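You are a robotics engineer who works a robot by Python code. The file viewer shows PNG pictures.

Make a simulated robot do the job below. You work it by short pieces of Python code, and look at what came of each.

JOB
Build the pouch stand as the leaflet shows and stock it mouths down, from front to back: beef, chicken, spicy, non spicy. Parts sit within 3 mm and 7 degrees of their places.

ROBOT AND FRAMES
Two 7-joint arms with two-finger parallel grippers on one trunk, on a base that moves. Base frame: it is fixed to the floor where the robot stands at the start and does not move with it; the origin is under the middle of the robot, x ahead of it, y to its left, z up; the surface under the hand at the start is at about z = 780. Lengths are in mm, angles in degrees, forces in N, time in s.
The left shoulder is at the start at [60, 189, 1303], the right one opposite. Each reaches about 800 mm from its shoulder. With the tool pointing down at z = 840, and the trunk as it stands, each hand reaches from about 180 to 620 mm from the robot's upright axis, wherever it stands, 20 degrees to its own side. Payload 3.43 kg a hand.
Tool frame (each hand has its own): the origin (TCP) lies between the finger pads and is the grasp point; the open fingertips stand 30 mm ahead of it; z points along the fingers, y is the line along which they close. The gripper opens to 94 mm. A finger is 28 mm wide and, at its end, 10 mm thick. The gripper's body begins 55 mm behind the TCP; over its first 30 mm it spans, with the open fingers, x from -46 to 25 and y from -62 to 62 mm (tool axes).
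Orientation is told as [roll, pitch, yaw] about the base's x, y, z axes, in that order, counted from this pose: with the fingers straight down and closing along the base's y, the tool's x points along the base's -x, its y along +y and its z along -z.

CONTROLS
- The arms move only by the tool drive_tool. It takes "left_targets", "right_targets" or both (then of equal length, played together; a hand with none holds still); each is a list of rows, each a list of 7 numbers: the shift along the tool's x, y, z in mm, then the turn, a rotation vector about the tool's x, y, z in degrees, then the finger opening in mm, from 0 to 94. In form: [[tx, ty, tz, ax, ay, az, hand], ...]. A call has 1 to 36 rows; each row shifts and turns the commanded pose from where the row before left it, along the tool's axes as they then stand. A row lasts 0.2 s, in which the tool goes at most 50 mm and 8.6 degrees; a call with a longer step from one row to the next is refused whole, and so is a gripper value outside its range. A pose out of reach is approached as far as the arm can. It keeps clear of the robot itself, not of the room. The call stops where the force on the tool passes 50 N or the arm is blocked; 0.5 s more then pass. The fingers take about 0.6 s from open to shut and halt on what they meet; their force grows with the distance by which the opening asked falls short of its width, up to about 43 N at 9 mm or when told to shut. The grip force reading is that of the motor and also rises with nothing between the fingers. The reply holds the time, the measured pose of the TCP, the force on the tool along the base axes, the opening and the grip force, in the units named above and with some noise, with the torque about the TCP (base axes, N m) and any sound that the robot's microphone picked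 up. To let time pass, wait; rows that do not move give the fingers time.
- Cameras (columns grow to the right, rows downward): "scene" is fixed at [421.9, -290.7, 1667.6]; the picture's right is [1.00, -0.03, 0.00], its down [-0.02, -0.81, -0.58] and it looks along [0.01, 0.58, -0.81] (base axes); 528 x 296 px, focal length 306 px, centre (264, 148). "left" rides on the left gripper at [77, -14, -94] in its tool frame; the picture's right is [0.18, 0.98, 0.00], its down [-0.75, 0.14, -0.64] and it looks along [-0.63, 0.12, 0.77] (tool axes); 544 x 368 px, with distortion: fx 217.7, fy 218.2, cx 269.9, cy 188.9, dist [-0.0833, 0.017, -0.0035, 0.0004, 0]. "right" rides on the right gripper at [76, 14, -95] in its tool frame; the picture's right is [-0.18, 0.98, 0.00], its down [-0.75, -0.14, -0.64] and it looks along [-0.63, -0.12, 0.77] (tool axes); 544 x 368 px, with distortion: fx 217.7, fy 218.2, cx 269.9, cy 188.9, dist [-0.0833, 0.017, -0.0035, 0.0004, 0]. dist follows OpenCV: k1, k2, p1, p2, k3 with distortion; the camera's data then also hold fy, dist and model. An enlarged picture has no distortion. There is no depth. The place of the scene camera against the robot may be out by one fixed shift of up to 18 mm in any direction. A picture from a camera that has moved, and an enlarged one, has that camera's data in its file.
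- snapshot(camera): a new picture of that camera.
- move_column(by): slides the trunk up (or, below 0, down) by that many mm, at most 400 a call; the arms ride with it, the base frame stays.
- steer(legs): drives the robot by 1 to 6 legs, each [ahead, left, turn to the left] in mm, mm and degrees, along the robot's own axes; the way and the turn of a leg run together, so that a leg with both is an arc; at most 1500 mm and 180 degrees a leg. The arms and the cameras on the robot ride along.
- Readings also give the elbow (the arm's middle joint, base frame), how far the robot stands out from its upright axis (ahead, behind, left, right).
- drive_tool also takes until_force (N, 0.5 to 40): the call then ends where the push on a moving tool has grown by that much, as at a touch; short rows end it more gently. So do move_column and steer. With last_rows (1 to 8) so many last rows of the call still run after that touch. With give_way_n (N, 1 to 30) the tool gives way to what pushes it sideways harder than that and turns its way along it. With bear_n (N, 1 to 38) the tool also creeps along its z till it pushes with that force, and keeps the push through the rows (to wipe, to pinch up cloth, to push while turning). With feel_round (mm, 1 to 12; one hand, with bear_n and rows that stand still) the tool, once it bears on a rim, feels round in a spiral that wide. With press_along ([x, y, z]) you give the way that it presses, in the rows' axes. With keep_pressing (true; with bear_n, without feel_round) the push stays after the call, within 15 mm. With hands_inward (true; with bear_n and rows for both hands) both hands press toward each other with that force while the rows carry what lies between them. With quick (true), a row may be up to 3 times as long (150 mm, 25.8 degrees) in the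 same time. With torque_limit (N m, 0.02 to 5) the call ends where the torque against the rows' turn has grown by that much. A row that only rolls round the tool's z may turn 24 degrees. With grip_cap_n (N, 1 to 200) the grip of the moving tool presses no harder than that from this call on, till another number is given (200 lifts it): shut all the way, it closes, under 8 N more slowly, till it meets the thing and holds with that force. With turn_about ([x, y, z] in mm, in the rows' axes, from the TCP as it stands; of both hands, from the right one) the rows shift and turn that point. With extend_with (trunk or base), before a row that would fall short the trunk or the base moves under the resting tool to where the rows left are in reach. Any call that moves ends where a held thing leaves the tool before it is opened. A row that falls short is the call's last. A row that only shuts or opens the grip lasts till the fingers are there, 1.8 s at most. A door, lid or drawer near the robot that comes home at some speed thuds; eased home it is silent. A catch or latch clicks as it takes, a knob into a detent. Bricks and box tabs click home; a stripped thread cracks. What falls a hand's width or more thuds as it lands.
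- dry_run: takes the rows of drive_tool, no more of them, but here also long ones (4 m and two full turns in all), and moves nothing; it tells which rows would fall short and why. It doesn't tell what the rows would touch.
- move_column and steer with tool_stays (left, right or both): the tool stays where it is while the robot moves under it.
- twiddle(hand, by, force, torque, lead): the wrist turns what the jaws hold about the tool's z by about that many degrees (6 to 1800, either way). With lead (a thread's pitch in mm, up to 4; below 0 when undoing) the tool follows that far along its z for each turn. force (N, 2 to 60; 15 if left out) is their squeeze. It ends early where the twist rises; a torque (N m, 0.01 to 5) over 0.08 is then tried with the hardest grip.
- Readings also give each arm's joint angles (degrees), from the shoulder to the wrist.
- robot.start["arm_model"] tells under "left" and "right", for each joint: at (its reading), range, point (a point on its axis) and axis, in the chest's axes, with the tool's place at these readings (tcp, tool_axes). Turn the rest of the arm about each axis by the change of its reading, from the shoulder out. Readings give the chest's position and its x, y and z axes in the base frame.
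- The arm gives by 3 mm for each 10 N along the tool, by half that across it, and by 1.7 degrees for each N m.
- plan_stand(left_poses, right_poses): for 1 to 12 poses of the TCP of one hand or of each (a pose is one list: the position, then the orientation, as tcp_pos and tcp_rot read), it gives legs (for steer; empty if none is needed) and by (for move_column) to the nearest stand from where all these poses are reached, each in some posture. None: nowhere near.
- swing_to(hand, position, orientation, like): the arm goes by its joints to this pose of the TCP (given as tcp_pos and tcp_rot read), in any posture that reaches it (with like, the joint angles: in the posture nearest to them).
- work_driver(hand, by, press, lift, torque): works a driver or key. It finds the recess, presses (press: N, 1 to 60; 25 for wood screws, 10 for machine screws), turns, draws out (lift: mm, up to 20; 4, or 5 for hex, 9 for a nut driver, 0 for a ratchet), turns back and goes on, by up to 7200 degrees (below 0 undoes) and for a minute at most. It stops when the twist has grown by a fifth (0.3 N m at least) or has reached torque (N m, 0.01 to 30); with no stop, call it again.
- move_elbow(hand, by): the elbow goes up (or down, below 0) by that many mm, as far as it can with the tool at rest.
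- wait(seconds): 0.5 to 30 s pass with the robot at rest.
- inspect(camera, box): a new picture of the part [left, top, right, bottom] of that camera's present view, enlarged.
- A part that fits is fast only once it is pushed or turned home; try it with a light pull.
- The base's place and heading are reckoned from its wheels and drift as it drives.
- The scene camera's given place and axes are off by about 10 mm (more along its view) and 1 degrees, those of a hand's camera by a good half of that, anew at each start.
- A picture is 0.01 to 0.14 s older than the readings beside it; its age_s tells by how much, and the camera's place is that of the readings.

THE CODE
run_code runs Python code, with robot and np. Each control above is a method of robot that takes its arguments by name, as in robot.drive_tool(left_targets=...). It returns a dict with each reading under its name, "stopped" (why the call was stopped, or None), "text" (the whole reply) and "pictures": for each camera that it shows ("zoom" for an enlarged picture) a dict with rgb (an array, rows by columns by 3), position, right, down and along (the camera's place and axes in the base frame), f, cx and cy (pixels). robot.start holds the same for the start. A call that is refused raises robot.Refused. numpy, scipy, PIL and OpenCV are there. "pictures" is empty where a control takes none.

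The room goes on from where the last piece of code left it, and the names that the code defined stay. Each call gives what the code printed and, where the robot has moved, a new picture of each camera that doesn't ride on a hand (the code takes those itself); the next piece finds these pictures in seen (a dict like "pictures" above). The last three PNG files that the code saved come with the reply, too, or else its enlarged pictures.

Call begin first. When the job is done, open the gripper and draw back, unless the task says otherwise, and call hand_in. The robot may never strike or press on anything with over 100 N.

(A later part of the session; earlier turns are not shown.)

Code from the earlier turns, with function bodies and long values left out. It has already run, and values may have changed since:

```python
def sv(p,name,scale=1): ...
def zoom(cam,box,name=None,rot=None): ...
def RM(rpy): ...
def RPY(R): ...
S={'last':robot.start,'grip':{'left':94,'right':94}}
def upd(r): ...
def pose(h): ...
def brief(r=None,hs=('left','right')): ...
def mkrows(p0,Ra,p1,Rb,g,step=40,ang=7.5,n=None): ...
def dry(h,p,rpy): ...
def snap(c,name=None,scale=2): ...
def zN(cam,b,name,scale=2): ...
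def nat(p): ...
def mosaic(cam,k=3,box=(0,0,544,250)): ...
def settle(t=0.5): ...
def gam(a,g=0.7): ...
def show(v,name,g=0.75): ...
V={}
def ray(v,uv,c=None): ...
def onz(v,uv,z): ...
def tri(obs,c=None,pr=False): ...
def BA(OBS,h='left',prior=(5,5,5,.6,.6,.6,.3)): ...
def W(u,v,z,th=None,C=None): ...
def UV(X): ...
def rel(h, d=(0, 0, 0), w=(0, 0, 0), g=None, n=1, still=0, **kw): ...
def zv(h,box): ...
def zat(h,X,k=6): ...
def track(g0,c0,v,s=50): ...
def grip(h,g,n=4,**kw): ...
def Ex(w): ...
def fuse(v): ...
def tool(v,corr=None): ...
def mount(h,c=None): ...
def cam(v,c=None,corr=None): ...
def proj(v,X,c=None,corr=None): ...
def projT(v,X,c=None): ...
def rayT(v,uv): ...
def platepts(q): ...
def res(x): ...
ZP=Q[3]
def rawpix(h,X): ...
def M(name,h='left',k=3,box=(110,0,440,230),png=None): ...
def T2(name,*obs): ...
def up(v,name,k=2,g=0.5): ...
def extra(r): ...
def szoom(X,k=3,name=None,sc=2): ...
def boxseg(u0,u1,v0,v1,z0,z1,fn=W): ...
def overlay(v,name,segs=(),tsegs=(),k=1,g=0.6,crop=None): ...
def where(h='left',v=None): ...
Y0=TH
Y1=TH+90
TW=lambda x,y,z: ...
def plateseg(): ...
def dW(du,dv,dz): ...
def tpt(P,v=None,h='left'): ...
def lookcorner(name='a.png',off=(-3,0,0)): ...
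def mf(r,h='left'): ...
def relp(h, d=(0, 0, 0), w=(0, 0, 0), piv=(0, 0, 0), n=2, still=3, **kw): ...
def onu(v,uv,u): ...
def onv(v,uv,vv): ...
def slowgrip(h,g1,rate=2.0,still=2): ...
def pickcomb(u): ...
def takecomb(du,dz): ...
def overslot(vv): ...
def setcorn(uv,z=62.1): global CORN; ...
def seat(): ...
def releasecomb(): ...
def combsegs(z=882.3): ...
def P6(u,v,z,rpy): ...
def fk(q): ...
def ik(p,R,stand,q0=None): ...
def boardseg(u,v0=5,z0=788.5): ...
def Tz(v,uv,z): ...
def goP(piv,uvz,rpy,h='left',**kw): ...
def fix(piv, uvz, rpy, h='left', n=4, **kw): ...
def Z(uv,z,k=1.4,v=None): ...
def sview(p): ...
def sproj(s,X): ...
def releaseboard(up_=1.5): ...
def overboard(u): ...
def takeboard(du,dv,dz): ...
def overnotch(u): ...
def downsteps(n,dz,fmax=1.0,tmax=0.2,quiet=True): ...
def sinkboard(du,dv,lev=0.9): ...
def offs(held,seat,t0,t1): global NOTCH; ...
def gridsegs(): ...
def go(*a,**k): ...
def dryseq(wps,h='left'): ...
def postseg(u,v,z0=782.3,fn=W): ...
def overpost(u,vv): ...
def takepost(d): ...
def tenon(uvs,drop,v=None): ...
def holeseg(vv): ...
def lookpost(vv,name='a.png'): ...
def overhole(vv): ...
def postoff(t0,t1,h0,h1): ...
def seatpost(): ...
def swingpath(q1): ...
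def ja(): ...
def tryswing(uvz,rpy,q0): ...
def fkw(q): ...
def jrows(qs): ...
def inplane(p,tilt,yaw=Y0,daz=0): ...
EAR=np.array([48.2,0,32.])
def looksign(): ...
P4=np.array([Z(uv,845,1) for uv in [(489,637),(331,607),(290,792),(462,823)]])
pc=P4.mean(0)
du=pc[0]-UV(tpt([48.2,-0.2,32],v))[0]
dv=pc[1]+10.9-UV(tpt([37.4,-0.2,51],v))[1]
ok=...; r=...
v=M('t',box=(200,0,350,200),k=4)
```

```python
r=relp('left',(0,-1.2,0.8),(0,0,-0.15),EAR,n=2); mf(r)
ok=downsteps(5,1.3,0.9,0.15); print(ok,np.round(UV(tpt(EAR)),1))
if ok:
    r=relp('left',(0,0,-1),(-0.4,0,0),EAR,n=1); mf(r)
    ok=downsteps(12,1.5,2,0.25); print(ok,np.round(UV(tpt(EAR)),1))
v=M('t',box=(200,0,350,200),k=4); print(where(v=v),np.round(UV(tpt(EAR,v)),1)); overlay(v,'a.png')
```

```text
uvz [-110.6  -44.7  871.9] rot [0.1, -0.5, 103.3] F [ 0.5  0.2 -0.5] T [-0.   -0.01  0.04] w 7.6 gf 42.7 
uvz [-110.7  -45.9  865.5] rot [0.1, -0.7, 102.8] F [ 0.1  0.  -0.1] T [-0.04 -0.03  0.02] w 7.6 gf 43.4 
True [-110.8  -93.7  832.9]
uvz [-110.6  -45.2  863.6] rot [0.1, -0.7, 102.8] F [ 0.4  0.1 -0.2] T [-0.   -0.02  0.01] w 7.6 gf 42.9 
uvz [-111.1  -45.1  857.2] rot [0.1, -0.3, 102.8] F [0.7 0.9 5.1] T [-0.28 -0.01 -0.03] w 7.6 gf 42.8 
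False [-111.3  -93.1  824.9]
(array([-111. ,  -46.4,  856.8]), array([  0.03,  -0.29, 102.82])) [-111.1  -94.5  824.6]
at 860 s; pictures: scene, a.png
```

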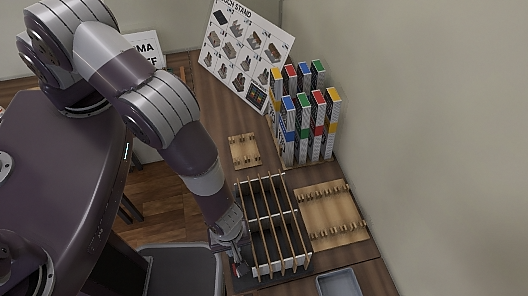

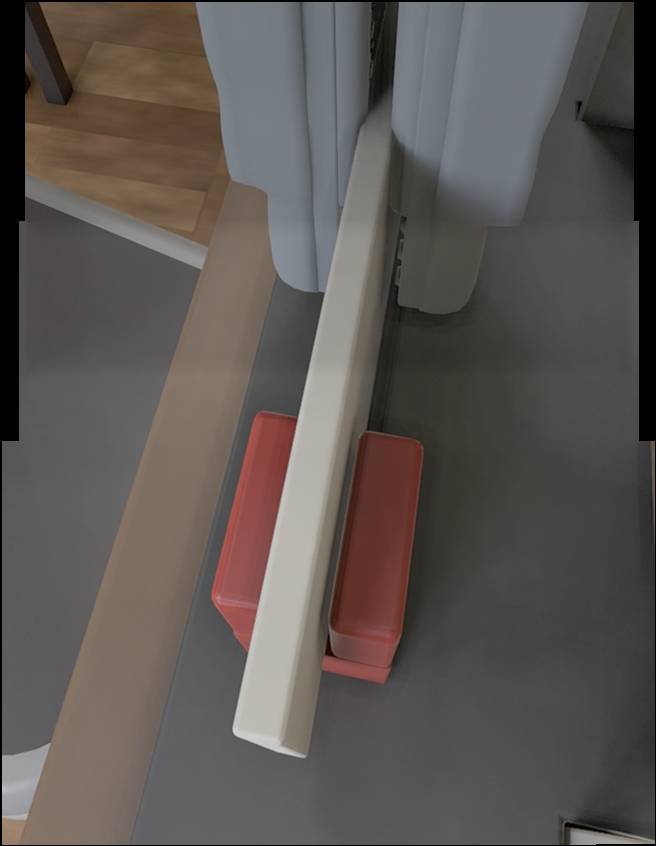

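```python
r=relp('left',(0.6,0,1.5),n=1); mf(r)
r=grip('left',12,4); r=slowgrip('left',20,4); mf(r)
r=relp('left',(0,0,70),n=8,still=0,until_force=4); assert not r['stopped']
v=M('t',box=(150,0,400,230),k=3); overlay(v,'b.png',postseg(-109,-94.5,792.3)[:12]+boxseg(-111,-107,-114.5,114.5,869.5,869.5))
go('left',W(-115,-30,960),[0,0,Y0+45],quiet=True,g=94); ja()
go('left',W(-140,-10,940),[0,0,Y0],quiet=True); ja()
v=M('sg',box=(60,0,490,230)); overlay(v,'a.png',postseg(-109,94.5,792.3)[:12]+postseg(-109,-94.5,792.3)[:12]+boxseg(-111,-107,-114.5,114.5,869.5,869.5))
```

```text
uvz [-110.7  -45.4  857.4] rot [0.1, -0.3, 102.7] F [-1.   0.3  3.4] T [-0.21  0.02 -0.06] w 7.6 gf 43.7 
uvz [-110.   -44.7  855.7] rot [-0.2, -0.4, 102.8] F [-0.1 -0.1 -0.1] T [0.01 0.02 0.  ] w 20.6 gf 0.1 
[-37.1, 32.1, 49.8, 86.5, 0.6, 11.9, 94.3]
[-38.7, 31.3, 54.2, 89.2, -1.8, 4.8, 53.2]
at 871 s; pictures: scene, b.png, a.png
```

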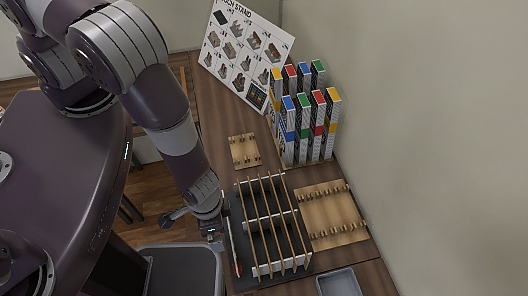

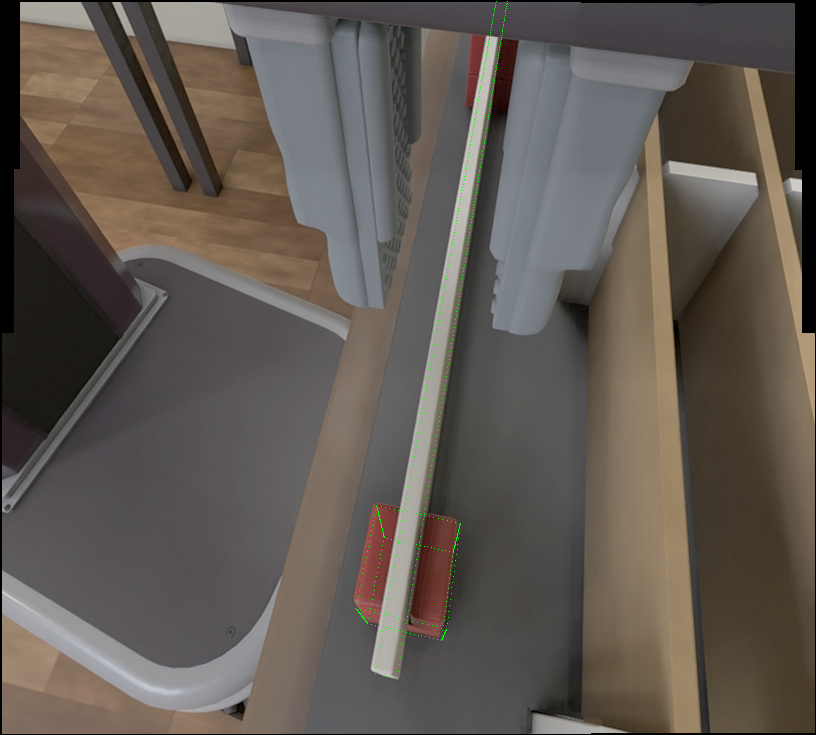

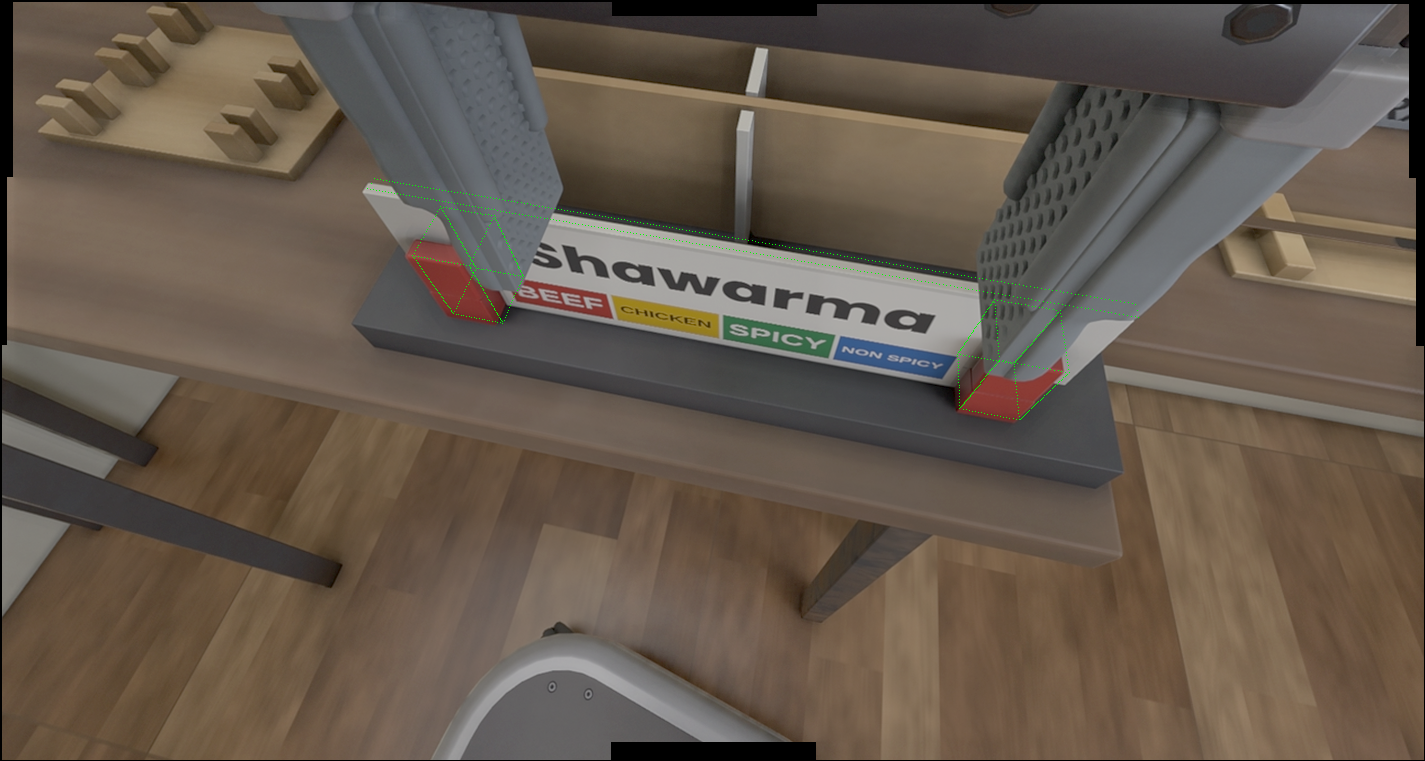

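```python
print('legs',[np.round(UV(onz(V['sg'],uv,0))[:2]).tolist() for uv in [(800,612),(820,622),(333,587),(342,566)]])
print('base',[np.round(onz(V['sg'],uv,200)[:2]).tolist() for uv in [(440,750),(490,670),(560,634),(640,655),(790,740)]],'caster',np.round(onz(V['sg'],(560,624),40)))
PT_=-12
def poses(pt):
    R=RM([0,pt,Y0]); L=[(113,242,1015),(200,368,1015),(200,368,1275),(245,368,1015),(245,368,1275),(245,242,1015),(245,242,1130),(44,58,1275),(44,58,1030),(44,-58,1130),(-49,58,1030),(-49,-58,1030),(-49,58,1130)]
    return [(W(*p),R) for p in L]
for stand in [(70,0,-20,1400),(70,0,-20,1350),(70,60,-20,1400),(90,90,-20,1400),(70,60,-10,1400),(40,30,-20,1400)]:
    out=[ik(p,R,stand,np.array([20,40,40,70,0,30,10.])) for p,R in poses(PT_)]
    print(stand,[(round(e),round(m),round(q[5]*np.cos(np.radians(q[4])))) for e,m,q in out])
```

```text
legs [[-108.0, -98.0], [-114.0, -124.0], [-196.0, 508.0], [-173.0, 510.0]]
base [[91.0, 206.0], [158.0, 199.0], [210.0, 151.0], [228.0, 68.0], [229.0, -92.0]] caster [214. 190.  40.]
(70, 0, -20, 1400) [(0, 48, -16), (0, 39, 15), (0, 20, 35), (0, 34, 20), (0, 15, 39), (0, 41, 14), (0, 34, 21), (0, 15, 18), (0, 39, -23), (0, 19, 16), (0, 29, -38), (0, 30, -20), (0, 19, -19)]
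(70, 0, -20, 1350) [(0, 36, -14), (0, 35, 19), (0, 13, 42), (0, 31, 23), (0, 8, 47), (0, 35, 20), (0, 28, 27), (0, 13, 29), (0, 35, -17), (0, 19, 18), (0, 22, -31), (0, 23, -15), (0, 10, -9)]
(70, 60, -20, 1400) [(0, 46, -18), (0, 33, 11), (0, 22, 33), (0, 40, 14), (0, 20, 35), (0, 45, 9), (0, 38, 17), (0, 19, 20), (0, 39, -19), (0, 25, 21), (0, 34, -26), (0, 32, -10), (0, 18, -14)]
(90, 90, -20, 1400) [(0, 41, -22), (0, 36, -9), (0, 26, 29), (0, 35, 12), (0, 20, 35), (0, 40, 5), (0, 43, 12), (0, 19, 21), (0, 40, -18), (0, 20, 25), (0, 31, -25), (0, 26, -7), (0, 18, -12)]
(70, 60, -10, 1400) [(0, 47, -13), (0, 32, 14), (0, 20, 35), (0, 36, 19), (0, 19, 36), (0, 42, 13), (0, 35, 20), (0, 20, 25), (0, 33, -16), (0, 26, 26), (0, 36, -21), (0, 19, 13), (0, 18, -12)]
(40, 30, -20, 1400) [(0, 48, -11), (0, 41, 13), (0, 20, 35), (0, 32, 22), (0, 15, 40), (0, 38, 17), (0, 32, 23), (0, 20, 21), (0, 42, -17), (0, 20, 23), (0, 29, -31), (0, 31, -13), (0, 7, 0)]
at 871 s; pictures: none, as the robot has not moved
```

```python
def ev(stand,L):
    out=[ik(W(*p[:3]),RM([0,p[3],Y0]),stand,np.array([20,40,40,70,0,30,10.])) for p in L]
    print(stand,[(round(e),round(m),round(q[5]*np.cos(np.radians(q[4])))) for e,m,q in out])
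A=[(116,242,1010,0),(116,242,1125,0),(116,368,1125,0),(160,368,1125,0),(160,242,1125,0),(203,242,1125,0),(46,-58,1125,0),(-46,58,1025,0),(-46,58,1125,0),(-80,240,1125,0)]
print('upright'); 
for s_ in [(0,0,0,1400),(0,0,0,1330),(40,20,-10,1400),(70,0,-20,1400)]: ev(s_,A)
for pt in (0,-14,-22):
    B=[(203,368,1010,pt),(203,368,1271,pt),(245,368,1010,pt),(245,368,1271,pt),(245,242,1010,pt),(245,242,1125,pt),(46,58,1271,pt),(46,58,1025,pt),(15,58,1025,pt),(46,-58,1025,pt),(15,-58,1025,pt),(-15,-58,1025,pt)]
    print('pitch',pt)
    for s_ in [(0,0,0,1410),(0,0,0,1300),(40,20,-10,1410),(40,20,-10,1300),(80,60,-20,1410)]: ev(s_,B)
```

```text
upright
(0, 0, 0, 1400) [(0, 27, 28), (0, 20, 35), (0, 20, 35), (0, 13, 42), (0, 16, 39), (0, 7, 48), (0, 19, 36), (0, 43, 9), (0, 38, 17), (0, 24, 9)]
(0, 0, 0, 1330) [(0, 23, 32), (0, 17, 38), (0, 13, 42), (0, 6, 49), (0, 10, 45), (0, 1, 54), (0, 13, 42), (0, 41, 14), (0, 25, 29), (0, 20, 17)]
(40, 20, -10, 1400) [(0, 39, 16), (0, 30, 25), (0, 25, 30), (0, 20, 35), (0, 25, 30), (0, 20, 35), (0, 25, 30), (0, 42, -4), (0, 29, 9), (0, 21, -4)]
(70, 0, -20, 1400) [(0, 42, 9), (0, 37, 18), (0, 29, 26), (0, 24, 31), (0, 30, 25), (0, 23, 32), (0, 36, 19), (0, 36, -17), (0, 25, -3), (0, 20, -10)]
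pitch 0
(0, 0, 0, 1410) [(0, 2, 53), (22, 0, 55), (25, 0, 55), (40, 0, 55), (14, 0, 55), (9, 0, 55), (0, 13, 42), (0, 34, 21), (0, 38, 17), (0, 24, 31), (0, 29, 26), (0, 33, 22)]
(0, 0, 0, 1300) [(0, 2, 53), (55, 0, 55), (18, 0, 55), (70, 0, 55), (9, 0, 55), (24, 0, 55), (14, 0, 55), (0, 24, 31), (0, 29, 26), (0, 19, 36), (0, 20, 35), (0, 24, 31)]
(40, 20, -10, 1410) [(0, 20, 35), (0, 2, 53), (0, 13, 42), (11, 0, 55), (0, 19, 36), (0, 14, 41), (0, 20, 35), (0, 42, 11), (0, 36, 7), (0, 34, 21), (0, 38, 17), (0, 41, 14)]
(40, 20, -10, 1300) [(0, 18, 37), (34, 0, 55), (0, 10, 45), (46, 0, 55), (0, 15, 40), (0, 3, 52), (0, 0, 55), (0, 35, 20), (0, 41, 14), (0, 25, 30), (0, 28, 27), (0, 32, 23)]
(80, 60, -20, 1410) [(0, 34, 21), (0, 13, 42), (0, 26, 29), (0, 7, 48), (0, 31, 24), (0, 23, 32), (0, 20, 31), (0, 50, -3), (0, 41, -5), (0, 42, 13), (0, 45, 10), (0, 43, 8)]
pitch -14
(0, 0, 0, 1410) [(0, 27, 28), (0, 13, 42), (0, 19, 36), (0, 4, 51), (0, 24, 31), (0, 20, 35), (0, 26, 28), (0, 28, -7), (0, 39, -11), (0, 35, 17), (0, 38, 14), (0, 37, 12)]
(0, 0, 0, 1300) [(0, 22, 33), (8, 0, 55), (0, 18, 37), (23, 0, 55), (0, 20, 35), (0, 14, 41), (0, 12, 43), (0, 20, 21), (0, 20, 16), (0, 23, 31), (0, 28, 25), (0, 29, 23)]
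(40, 20, -10, 1410) [(0, 33, 20), (0, 20, 35), (0, 31, 24), (0, 17, 38), (0, 40, 15), (0, 32, 23), (0, 20, 21), (0, 46, -16), (0, 43, -20), (0, 22, 15), (0, 23, -7), (0, 30, -9)]
(40, 20, -10, 1300) [(0, 32, 22), (0, 5, 49), (0, 27, 28), (0, 0, 55), (0, 33, 22), (0, 21, 34), (0, 16, 39), (0, 19, 11), (0, 20, -12), (0, 28, 21), (0, 20, 22), (0, 32, 14)]
(80, 60, -20, 1410) [(0, 35, -7), (0, 27, 28), (0, 19, 0), (0, 21, 34), (0, 43, -5), (0, 43, 12), (0, 18, 15), (0, 36, -25), (0, 39, -26), (0, 18, 10), (0, 39, -10), (0, 37, -11)]
pitch -22
(0, 0, 0, 1410) [(0, 33, 16), (0, 20, 34), (0, 23, 26), (0, 18, 36), (0, 39, 16), (0, 32, 23), (0, 19, 20), (0, 46, -17), (0, 42, -22), (0, 25, -2), (0, 33, -5), (0, 35, -8)]
(0, 0, 0, 1300) [(0, 29, 25), (0, 9, 45), (0, 21, 33), (0, 2, 53), (0, 32, 23), (0, 23, 32), (0, 20, 34), (0, 32, -9), (0, 30, -13), (0, 20, 5), (0, 30, 16), (0, 21, 17)]
(40, 20, -10, 1410) [(0, 22, 13), (0, 23, 31), (0, 26, 16), (0, 22, 32), (0, 40, 7), (0, 42, 12), (0, 18, 10), (0, 44, -26), (0, 46, -27), (0, 30, -11), (0, 46, -12), (0, 41, -14)]
(40, 20, -10, 1300) [(0, 27, 16), (0, 16, 38), (0, 35, 19), (0, 12, 42), (0, 43, 12), (0, 34, 21), (0, 20, 30), (0, 33, -15), (0, 28, -19), (0, 19, 16), (0, 18, 14), (0, 18, 13)]
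(80, 60, -20, 1410) [(0, 43, -19), (0, 19, 19), (0, 33, -12), (0, 23, 25), (0, 57, -14), (0, 46, -8), (0, 14, 7), (0, 43, -30), (0, 42, -32), (0, 49, -12), (0, 44, -13), (0, 41, -14)]
at 871 s; pictures: none, as the robot has not moved
```

```python
go('left',W(-60,30,1010),[0,0,Y0],quiet=True); ja()
r=upd(robot.move_column(by=float(1405-S['last']['chest position'][2]))); print(r['chest position'],extra(r))
r=upd(robot.steer(legs=[[0,0,-10.4],[38,29,0]],until_force=10)); brief(r); print(r['robot x, y, heading'],r['chest position'],extra(r)); ja()
go('left',W(-30,0,1050),[0,0,Y0],quiet=True); ja()
v=M('r3',box=(90,0,460,230)); overlay(v,'a.png',plateseg()[-12:]+gridsegs())
go('left',W(10,200,1130),[0,0,Y0],quiet=True)
go('left',W(116,300,1130),[0,0,Y0],quiet=True); ja()
def packseg(u,vv,z0=788,full=True):
    T=[W(u+a,vv+b,z0+245) for a,b in [(-12,-28),(-12,28),(12,28),(12,-28)]]; B=[W(u+a,vv+b,z0) for a,b in [(-12,-54.5),(-12,54.5),(12,54.5),(12,-54.5)]]
    s=[(T[i],T[(i+1)%4]) for i in range(4)]
    if full: s+=[(T[0],B[0]),(T[1],B[1]),(B[0],B[1])]
    return s
RU=[115.7,159.6,203.4,247.3]
v=M('r4',box=(90,0,460,230)); overlay(v,'b.png',sum([packseg(u,vv,full=u<120) for u in RU for vv in (242.5,368)],[]))
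```

```text
[-22.9, 23.0, 47.3, 93.0, 1.5, 16.7, 34.4]
[1.3, -1.9, 1403.4] []
left [ 416.3   10.8 1116.4] [0.  0.1 2.6] F [-0.1, -0.4, 0.4] T [0.02, 0.02, 0.03] w 93.4 gf 0.0
right [ 200.8 -388.7 1225.4] [  0.1   0.3 -10.2] F [0.1, 0.1, 0.1] T [0.0, -0.04, -0.03] w 94.1 gf 0.1
[44.7, 22.5, -10.1] [45.0, 21.0, 1404.1] []
[-23.1, 21.6, 50.0, 90.8, 0.3, 17.6, 35.7]
[-21.0, 30.5, 55.1, 87.0, -1.2, 7.3, 45.4]
[36.1, 26.3, 44.2, 84.1, 0.3, 25.5, -12.9]
at 882 s; pictures: scene, a.png, b.png
```

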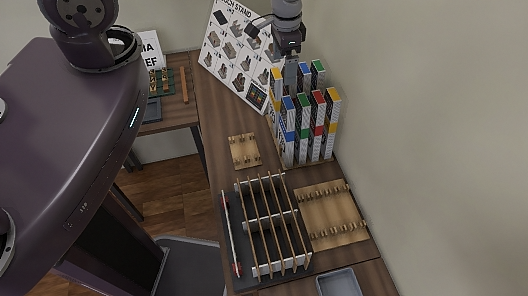

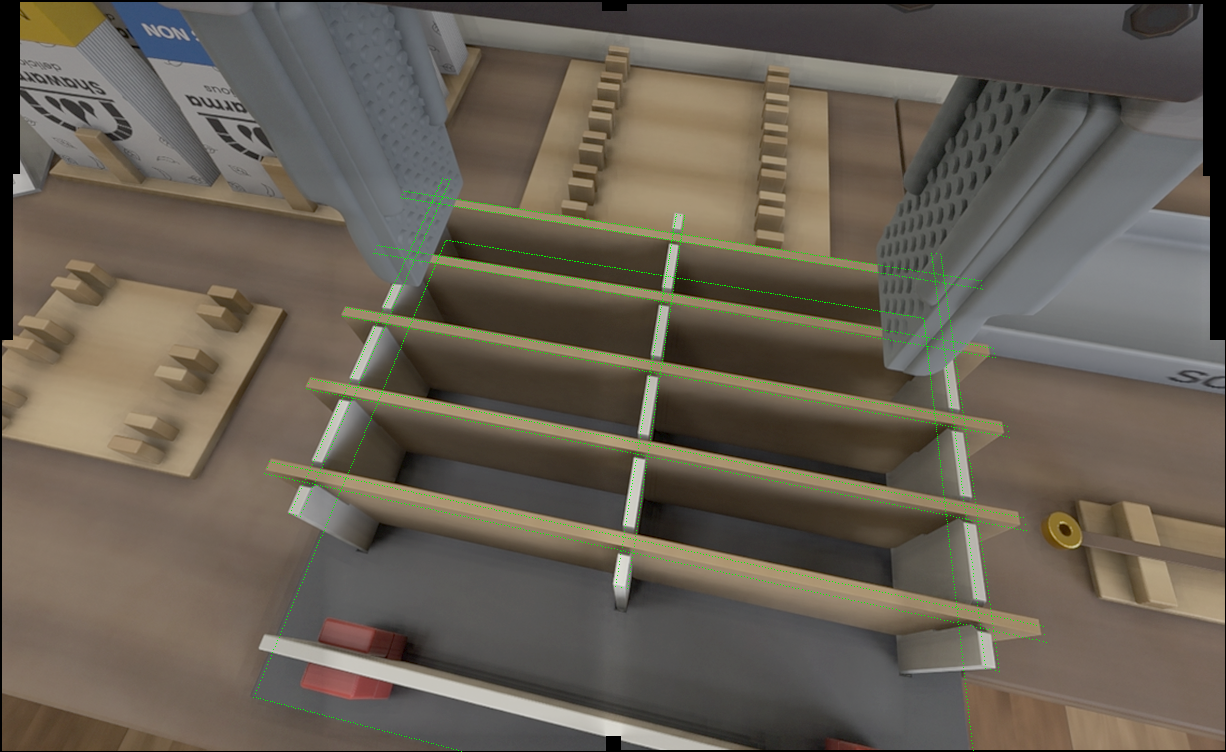

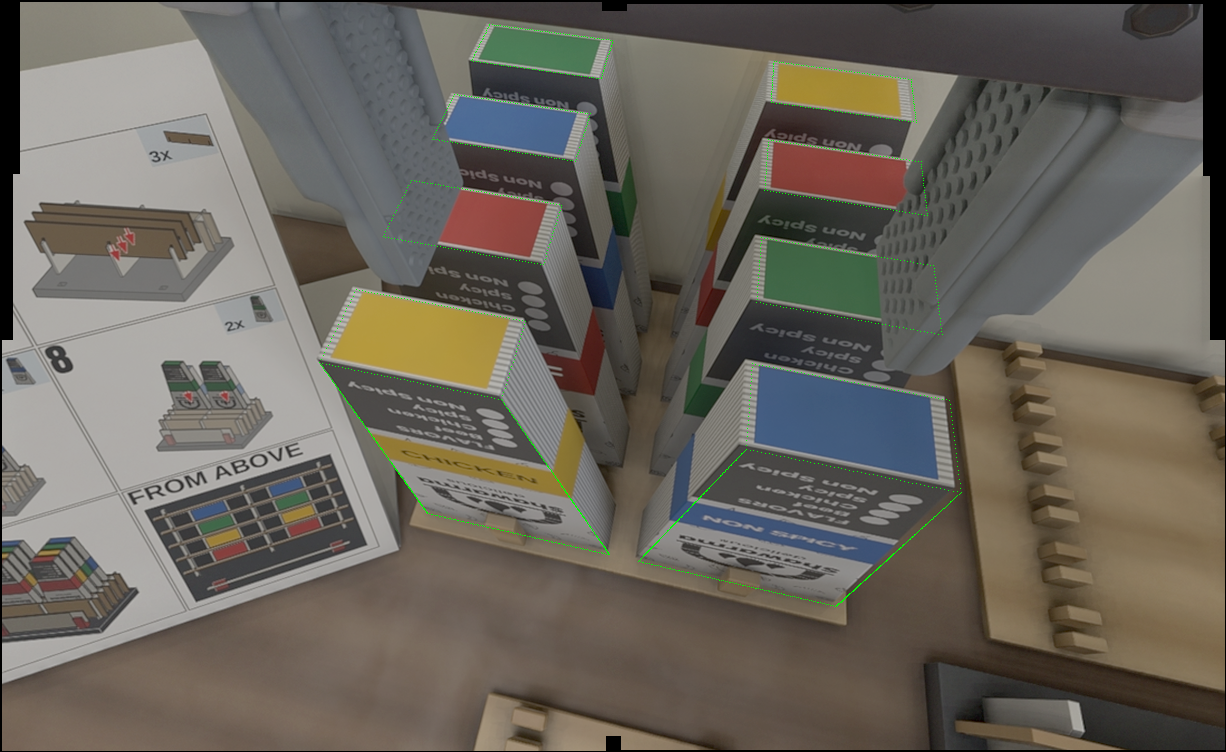

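```python
r=robot.snapshot(camera='left')
from PIL import Image
Image.fromarray(r['pictures']['left']['rgb']).save('l.png')
r=robot.snapshot(camera='scene')
Image.fromarray(r['pictures']['scene']['rgb']).resize((1056,592)).save('s.png')
print(r['text'])
```

```text
taken
at 882 s; pictures: l.png, s.png
```

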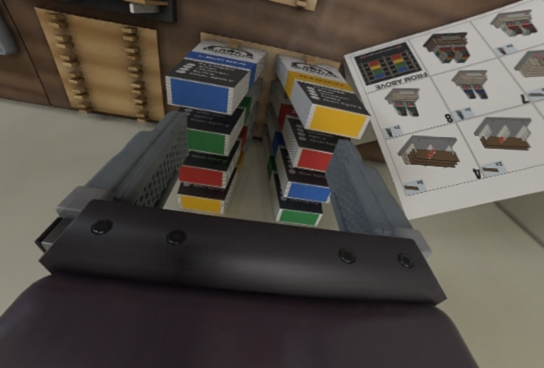

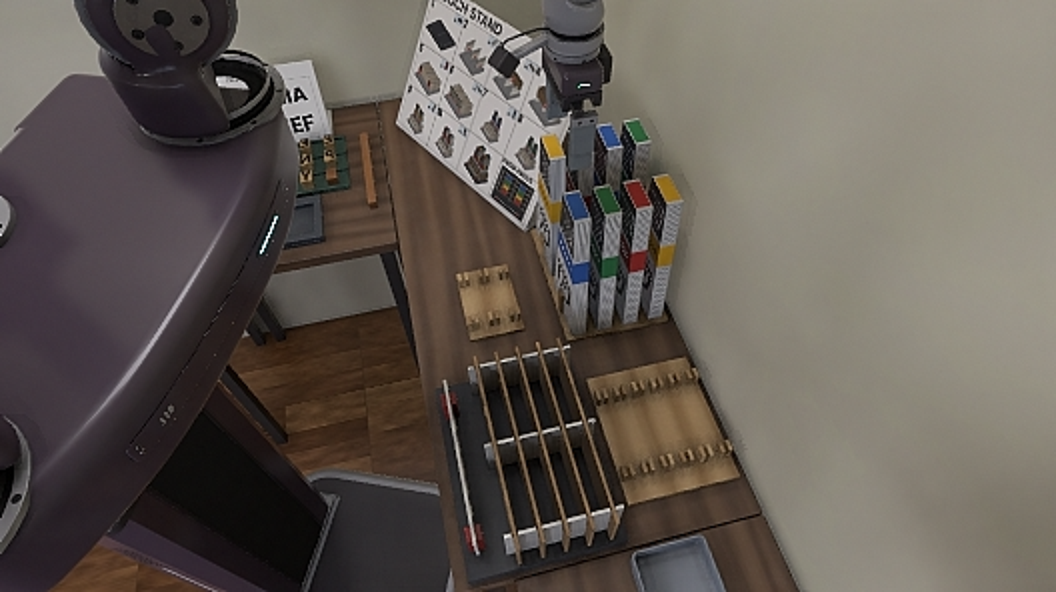

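```python
v=M('t',k=3,box=(110,0,440,230))
segs=[]
for u in RU:
    for vv in (243,368): segs+=packseg(u,vv,full=(u==RU[0]))
overlay(v,'a.png',segs)
print(v['rgb'].shape)
```

```text
(746, 1090, 3)
at 883 s; pictures: scene, a.png
```

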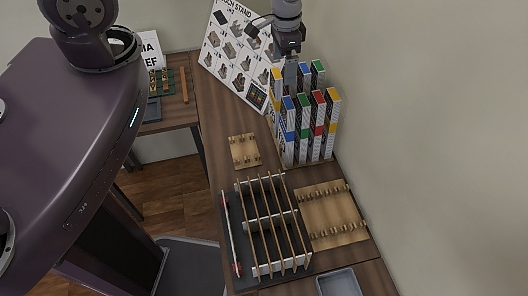

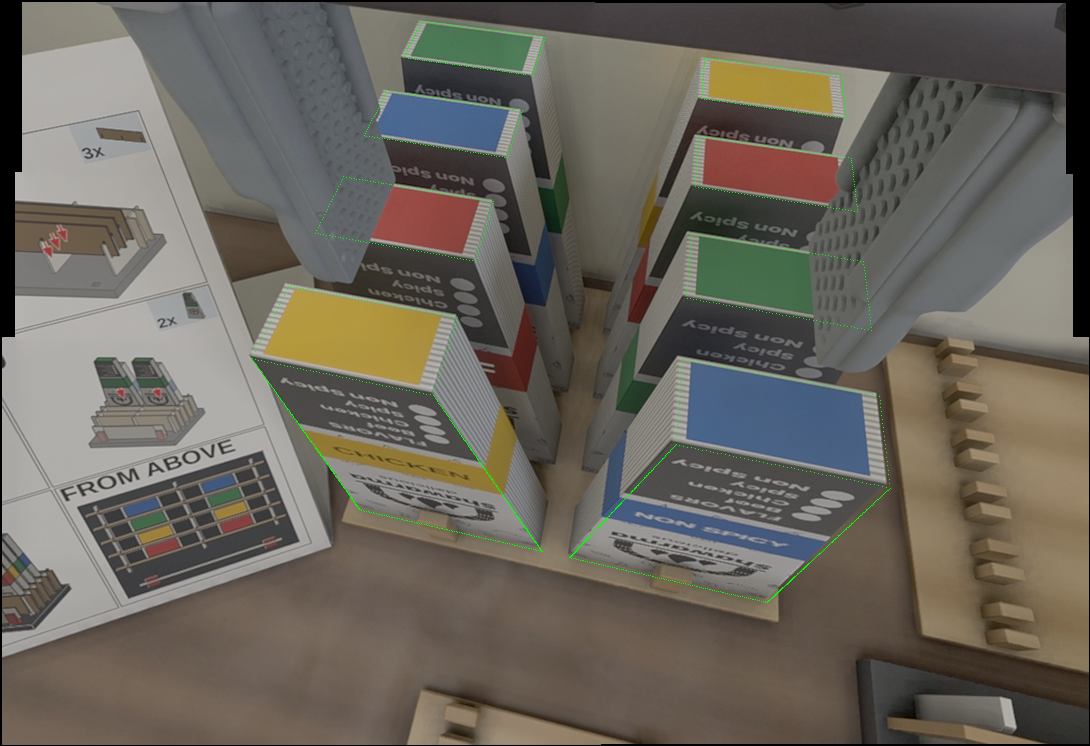

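```python
UP=[0,0,Y0]
go('left',W(115.7,243,1085),UP,g=84)
fix((0,0,0),(115.7,243,1085),UP)
v=M('t',k=3,box=(110,0,440,230))
segs=packseg(RU[0],243)
overlay(v,'a.png',segs)
p,R=tool(v); print(UV(p),RPY(R)); ja()
```

```text
left [ 488.7  301.9 1086. ] [ 0.1  0.3 12.8] F [-0.5, -0.1, 0.3] T [-0.05, -0.06, 0.01] w 83.5 gf 0.1
[ 115.49116675  244.20840107 1086.50656956] [ 0.01496191  0.21673544 12.87727493]
[27.4, 31.8, 46.8, 81.9, 0.1, 19.7, -4.3]
at 887 s; pictures: scene, a.png
```

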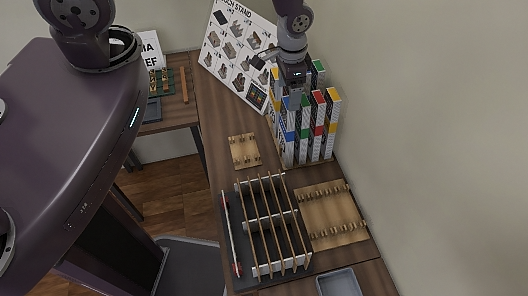

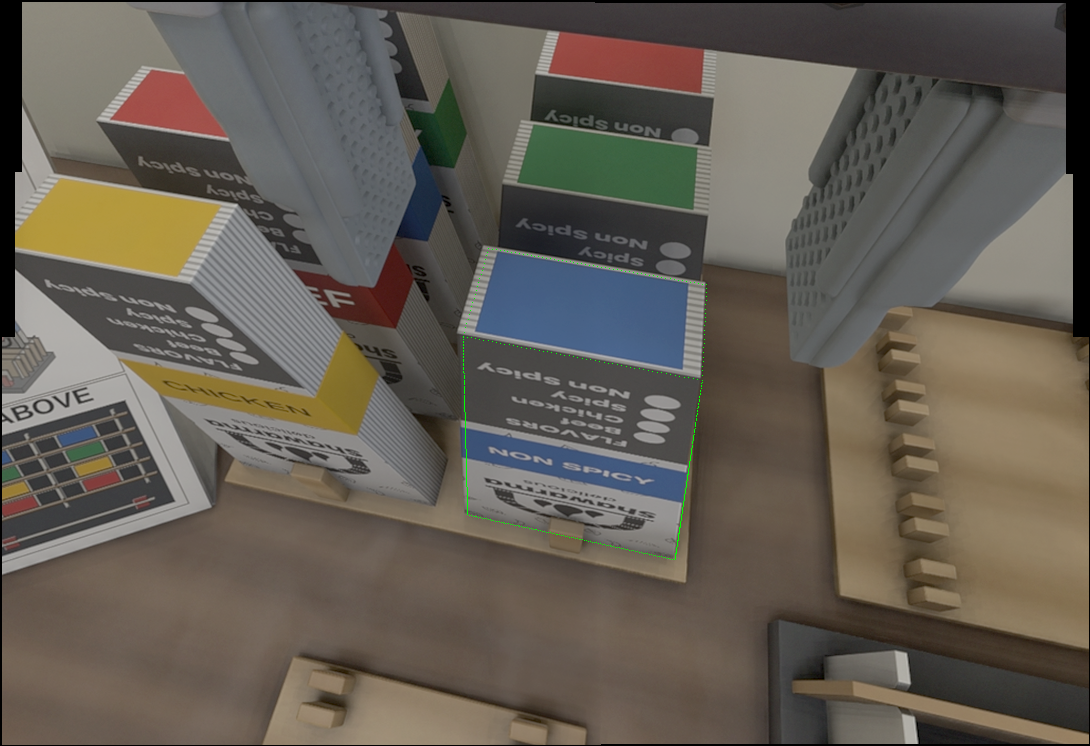

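```python
r=go('left',W(115.7,243,1011),UP,g=84,until_force=5)
r=fix((0,0,0),(115.7,243,1011),UP,until_force=5); mf(r)
v=M('t',k=3,box=(110,0,440,230))
overlay(v,'a.png',packseg(RU[0],243))
p,R=tool(v); print(UV(p),RPY(R)); ja()
```

```text
left [ 491.4  304.2 1009. ] [ 0.   0.2 12.8] F [-0.1, -0.5, 0.4] T [-0.02, -0.01, 0.0] w 83.5 gf 0.0
uvz [ 114.1  243.5 1012.2] rot [-0.1, -0.2, 12.9] F [0.  0.3 0.1] T [-0.04  0.01 -0.01] w 83.5 gf 0.1 
[ 115.07389801  242.85081619 1011.84977095] [-0.12398437 -0.17102975 12.83551966]
[27.3, 45.1, 48.0, 73.2, 0.7, 13.4, -4.8]
at 893 s; pictures: scene, a.png
```

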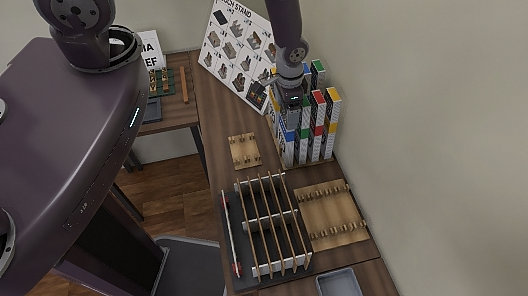

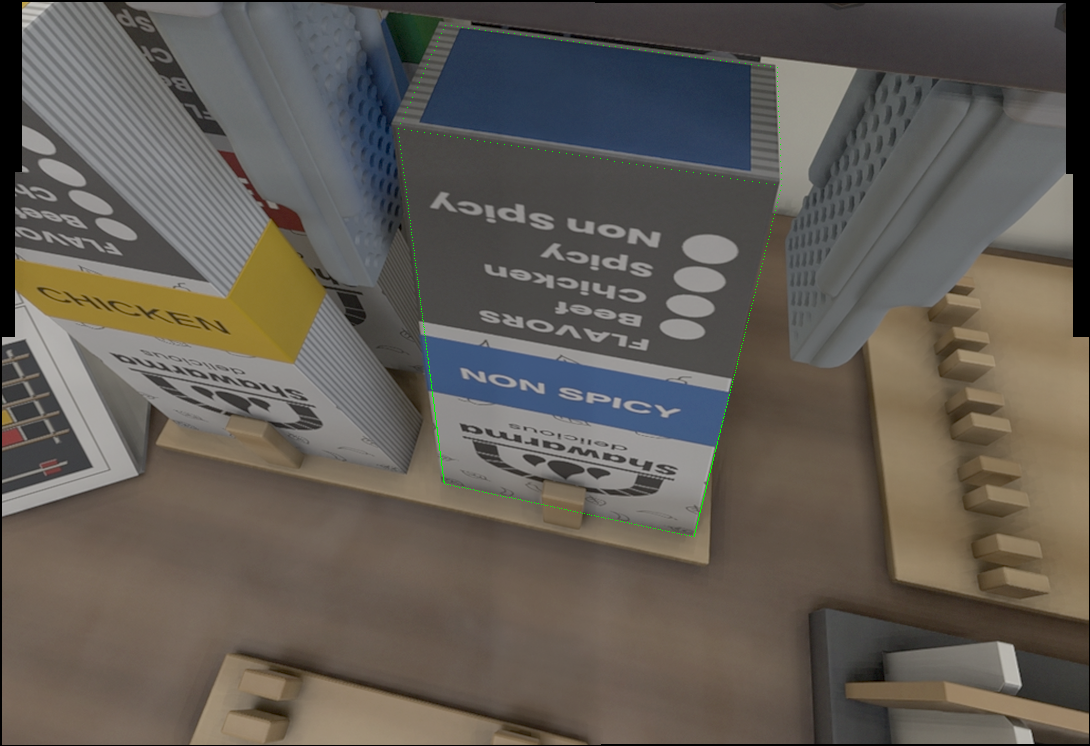

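```python
r=grip('left',50,n=6); mf(r)
r=relp('left',(0,0,8),n=2,still=3); mf(r)
v=M('t',k=3,box=(110,0,440,230))
overlay(v,'a.png',packseg(RU[0],243,z0=796))
p,R=tool(v); print(UV(p),RPY(R)); ja()
```

```text
uvz [ 114.   243.4 1011.6] rot [-0.2, -0.1, 12.9] F [-0.3  0.1  0.6] T [0.05 0.06 0.01] w 67.3 gf 43.3 
uvz [ 115.6  243.4 1019.5] rot [-0.1, -0.1, 12.9] F [-0.4  0.1 -2. ] T [-0.01  0.   -0.02] w 67.3 gf 44.3 
[ 116.24769467  243.30426571 1019.51210403] [-0.10546005 -0.18593232 12.89413119]
[27.4, 43.6, 47.9, 74.2, 0.6, 14.0, -4.7]
at 896 s; pictures: scene, a.png
```

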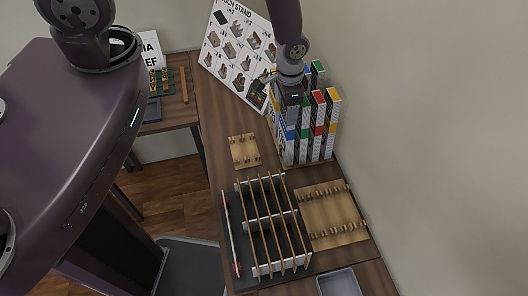

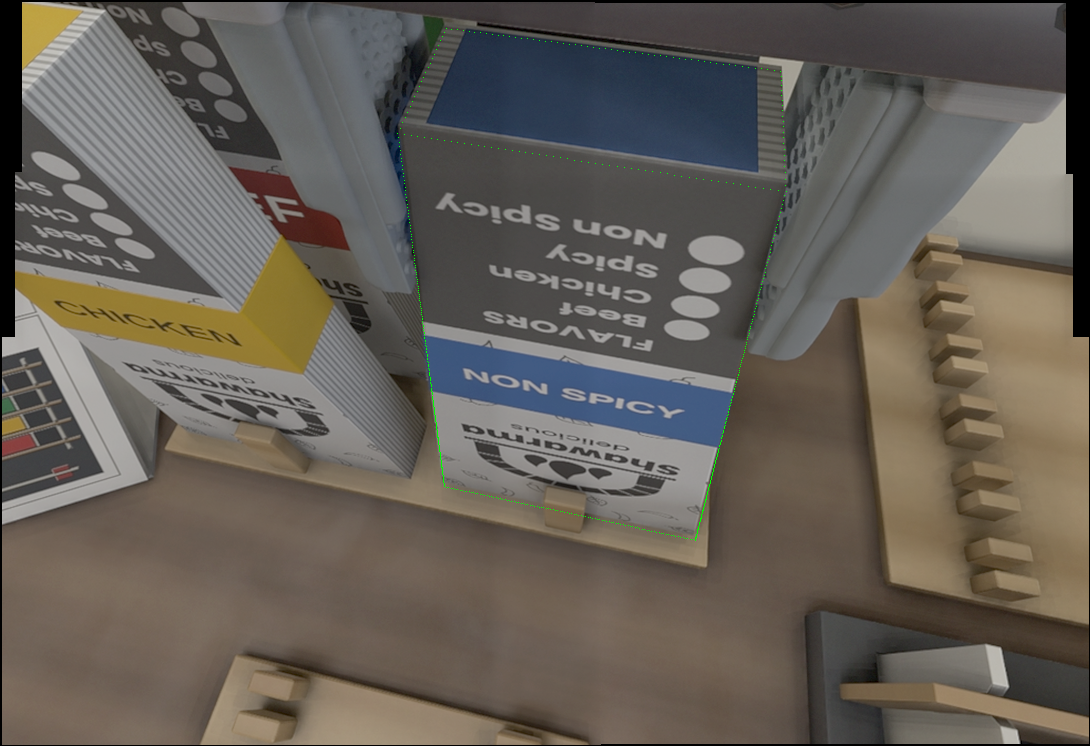

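```python
r=go('left',W(115.7,243,1075),UP,until_force=6,quiet=True); mf(r)
r=go('left',W(112,243,1128),UP,step=25,quiet=True); mf(r)
r=go('left',W(47.5,59.5,1128),UP,step=25,quiet=True); mf(r)
r=go('left',W(47.5,59.5,1113),UP,until_force=3,quiet=True); mf(r)
r=fix((0,0,223),(47.5,59.5,890),UP,until_force=3); mf(r)
v=M('t',k=3,box=(110,0,440,230))
PB=np.array([0,0,223.])
def heldseg(b=PB,top=(0,0,-22)):
    b=np.array(b,float); t=np.array(top,float)
    T=[t+[a,c,0] for a,c in [(12,-28),(12,28),(-12,28),(-12,-28)]]; B=[b+[12,-54.5,0],b+[12,54.5,0]]
    return [(T[i],T[(i+1)%4]) for i in range(4)]+[(T[0],B[0]),(T[1],B[1]),(B[0],B[1])]
overlay(v,'a.png',gridsegs(),heldseg())
p,R=tool(v); print(UV(p),RPY(R),UV(p+R@PB)); ja()
z=zat('left',W(35,59,885),4); overlay(z,'b.png',k=2)
```

```text
uvz [ 115.   242.4 1074.3] rot [-0.1, -0.1, 12.9] F [ 0.4  0.  -2.3] T [-0.03 -0.02  0.01] w 67.3 gf 43.1 
uvz [ 112.5  242.7 1128.7] rot [-0.1, -0.1, 12.9] F [ 0.1  0.1 -2.5] T [-0.02  0.01 -0.02] w 67.3 gf 43.2 
uvz [  48.9   58.5 1127.8] rot [0.2, 0.2, 13.0] F [-0.2  0.1 -2.1] T [-0.01 -0.01 -0.01] w 67.3 gf 43.3 
uvz [  47.1   59.9 1112.8] rot [0.2, 0.2, 13.0] F [-0.6 -0.3 -2. ] T [-0.01  0.01  0.04] w 67.3 gf 42.7 
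uvz [  47.1   60.4 1113.3] rot [-0.3, -0.1, 12.9] F [ 0.   0.2 -2. ] T [-0.03 -0.02  0.  ] w 67.3 gf 43.0 
[  47.76319496   60.30777237 1113.13418711] [-0.29741504 -0.10505136 12.87995552] [ 48.17119577  59.14990902 890.13756631]
[-4.0, 22.9, 48.4, 91.3, 0.8, 17.1, 26.6]
at 905 s; pictures: scene, a.png, b.png
```

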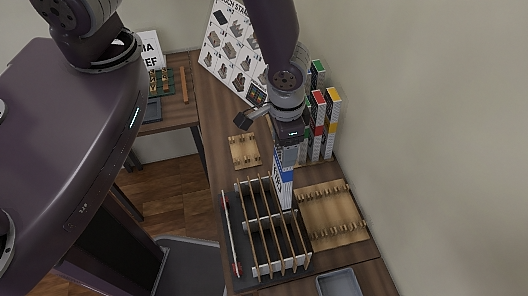

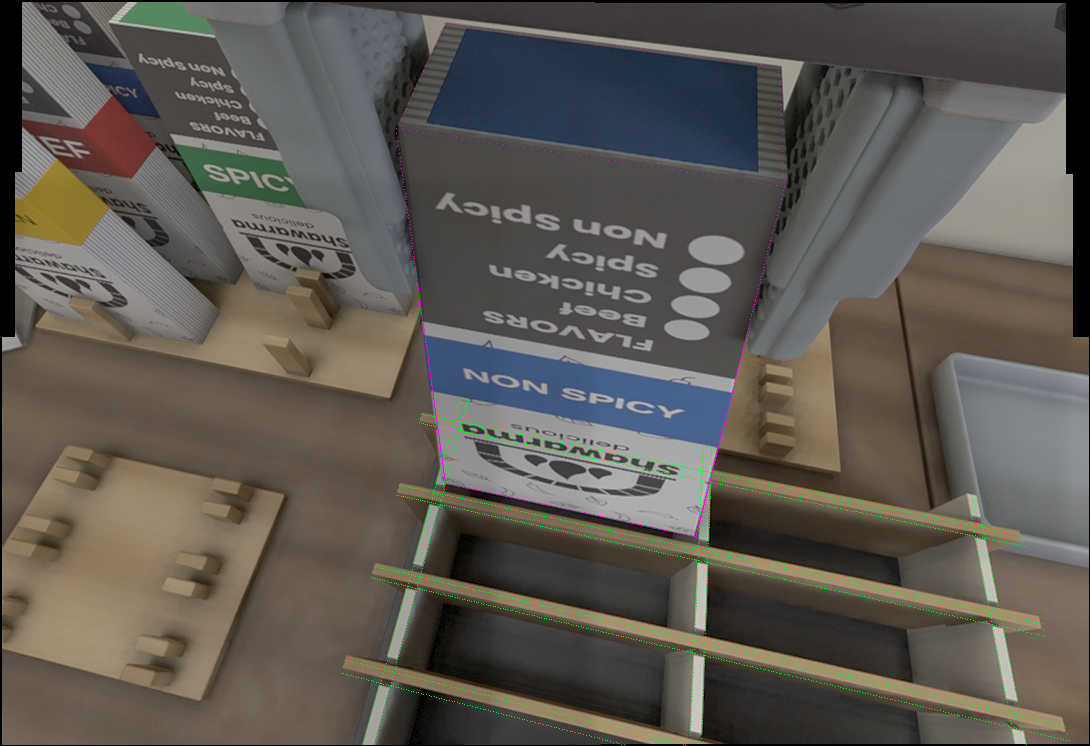

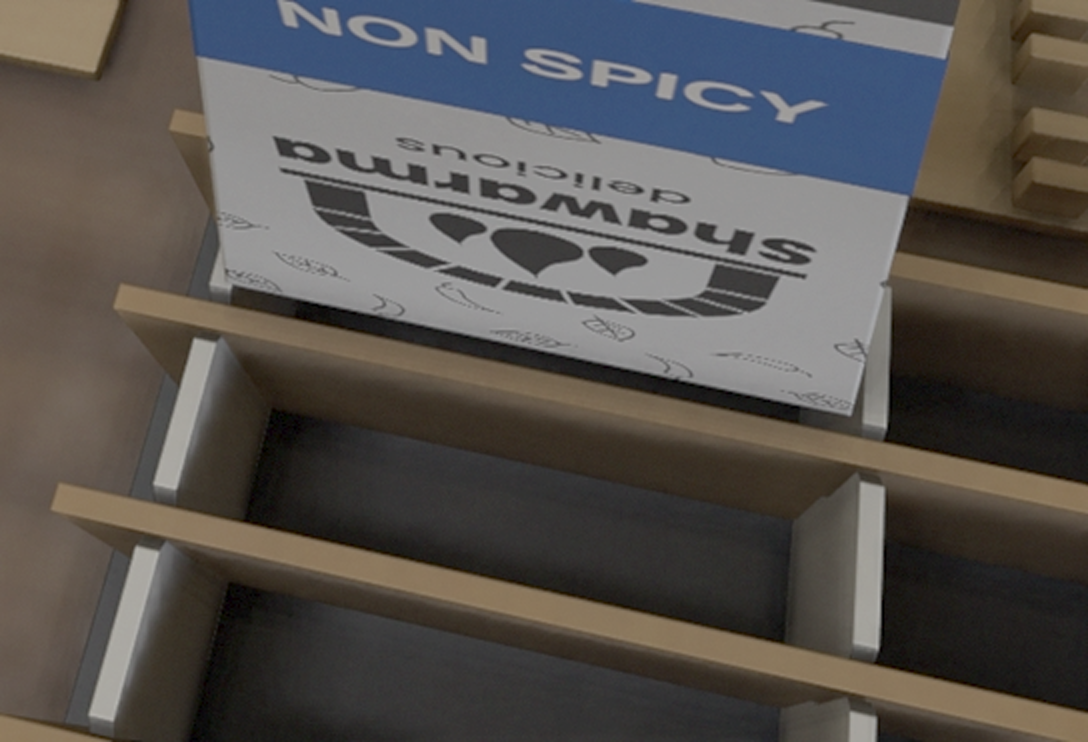

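```python
def uvz(v,uv,zz,k=2): return np.round(UV(onz(v,np.array(uv)/k,zz)),1)
for nm,uv,zz in [('packL',(227,283),890.1),('packR',(851,414),890.1),('bdL',(120,284),882),('bdM',(600,384),882),('bdR',(1088,484),882),('combL in',(218,340),882.3),('combL in2',(175,489),882.3),('combM',(861,481),882.3),('combM2',(854,648),882.3)]:
    print(nm,uvz(z,uv,zz))
for uv in [(227,283),(851,414)]: print(Tz(z,np.array(uv)/2,223))
```

```text
packL [ 36.3 114.8 890.1]
packR [ 36.6   5.4 890.1]
bdL [ 34.  135.3 882. ]
bdM [ 34.5  47.6 882. ]
bdR [ 35.2 -35.8 882. ]
combL in [ 28.7 115.2 882.3]
combL in2 [  6.  115.6 882.3]
combM [ 28.5   2.1 882.3]
combM2 [  5.6   2.  882.3]
[ 11.86838429  55.69935642 223.        ]
[ 11.57350785 -53.66869611 223.        ]
at 905 s; pictures: none, as the robot has not moved
```

```python
r=relp('left',(-0.5,-1.4,-3),n=2,still=3); mf(r)
ok=downsteps(5,2.0,fmax=-0.5,tmax=0.25)
z=zat('left',W(35,59,885),4); overlay(z,'b.png',k=2)
print(ok)
```

```text
uvz [  46.5   60.  1109.6] rot [-0.3, -0.1, 12.9] F [-0.3 -0.1 -2.1] T [ 0.01 -0.03  0.03] w 67.3 gf 43.1 
uvz [  44.8   59.  1100.6] rot [-0.3, -0.1, 12.9] F [-0.3 -0.2 -2.1] T [ 0.02 -0.03  0.01] w 67.3 gf 43.2 
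True
at 910 s; pictures: scene, b.png
```

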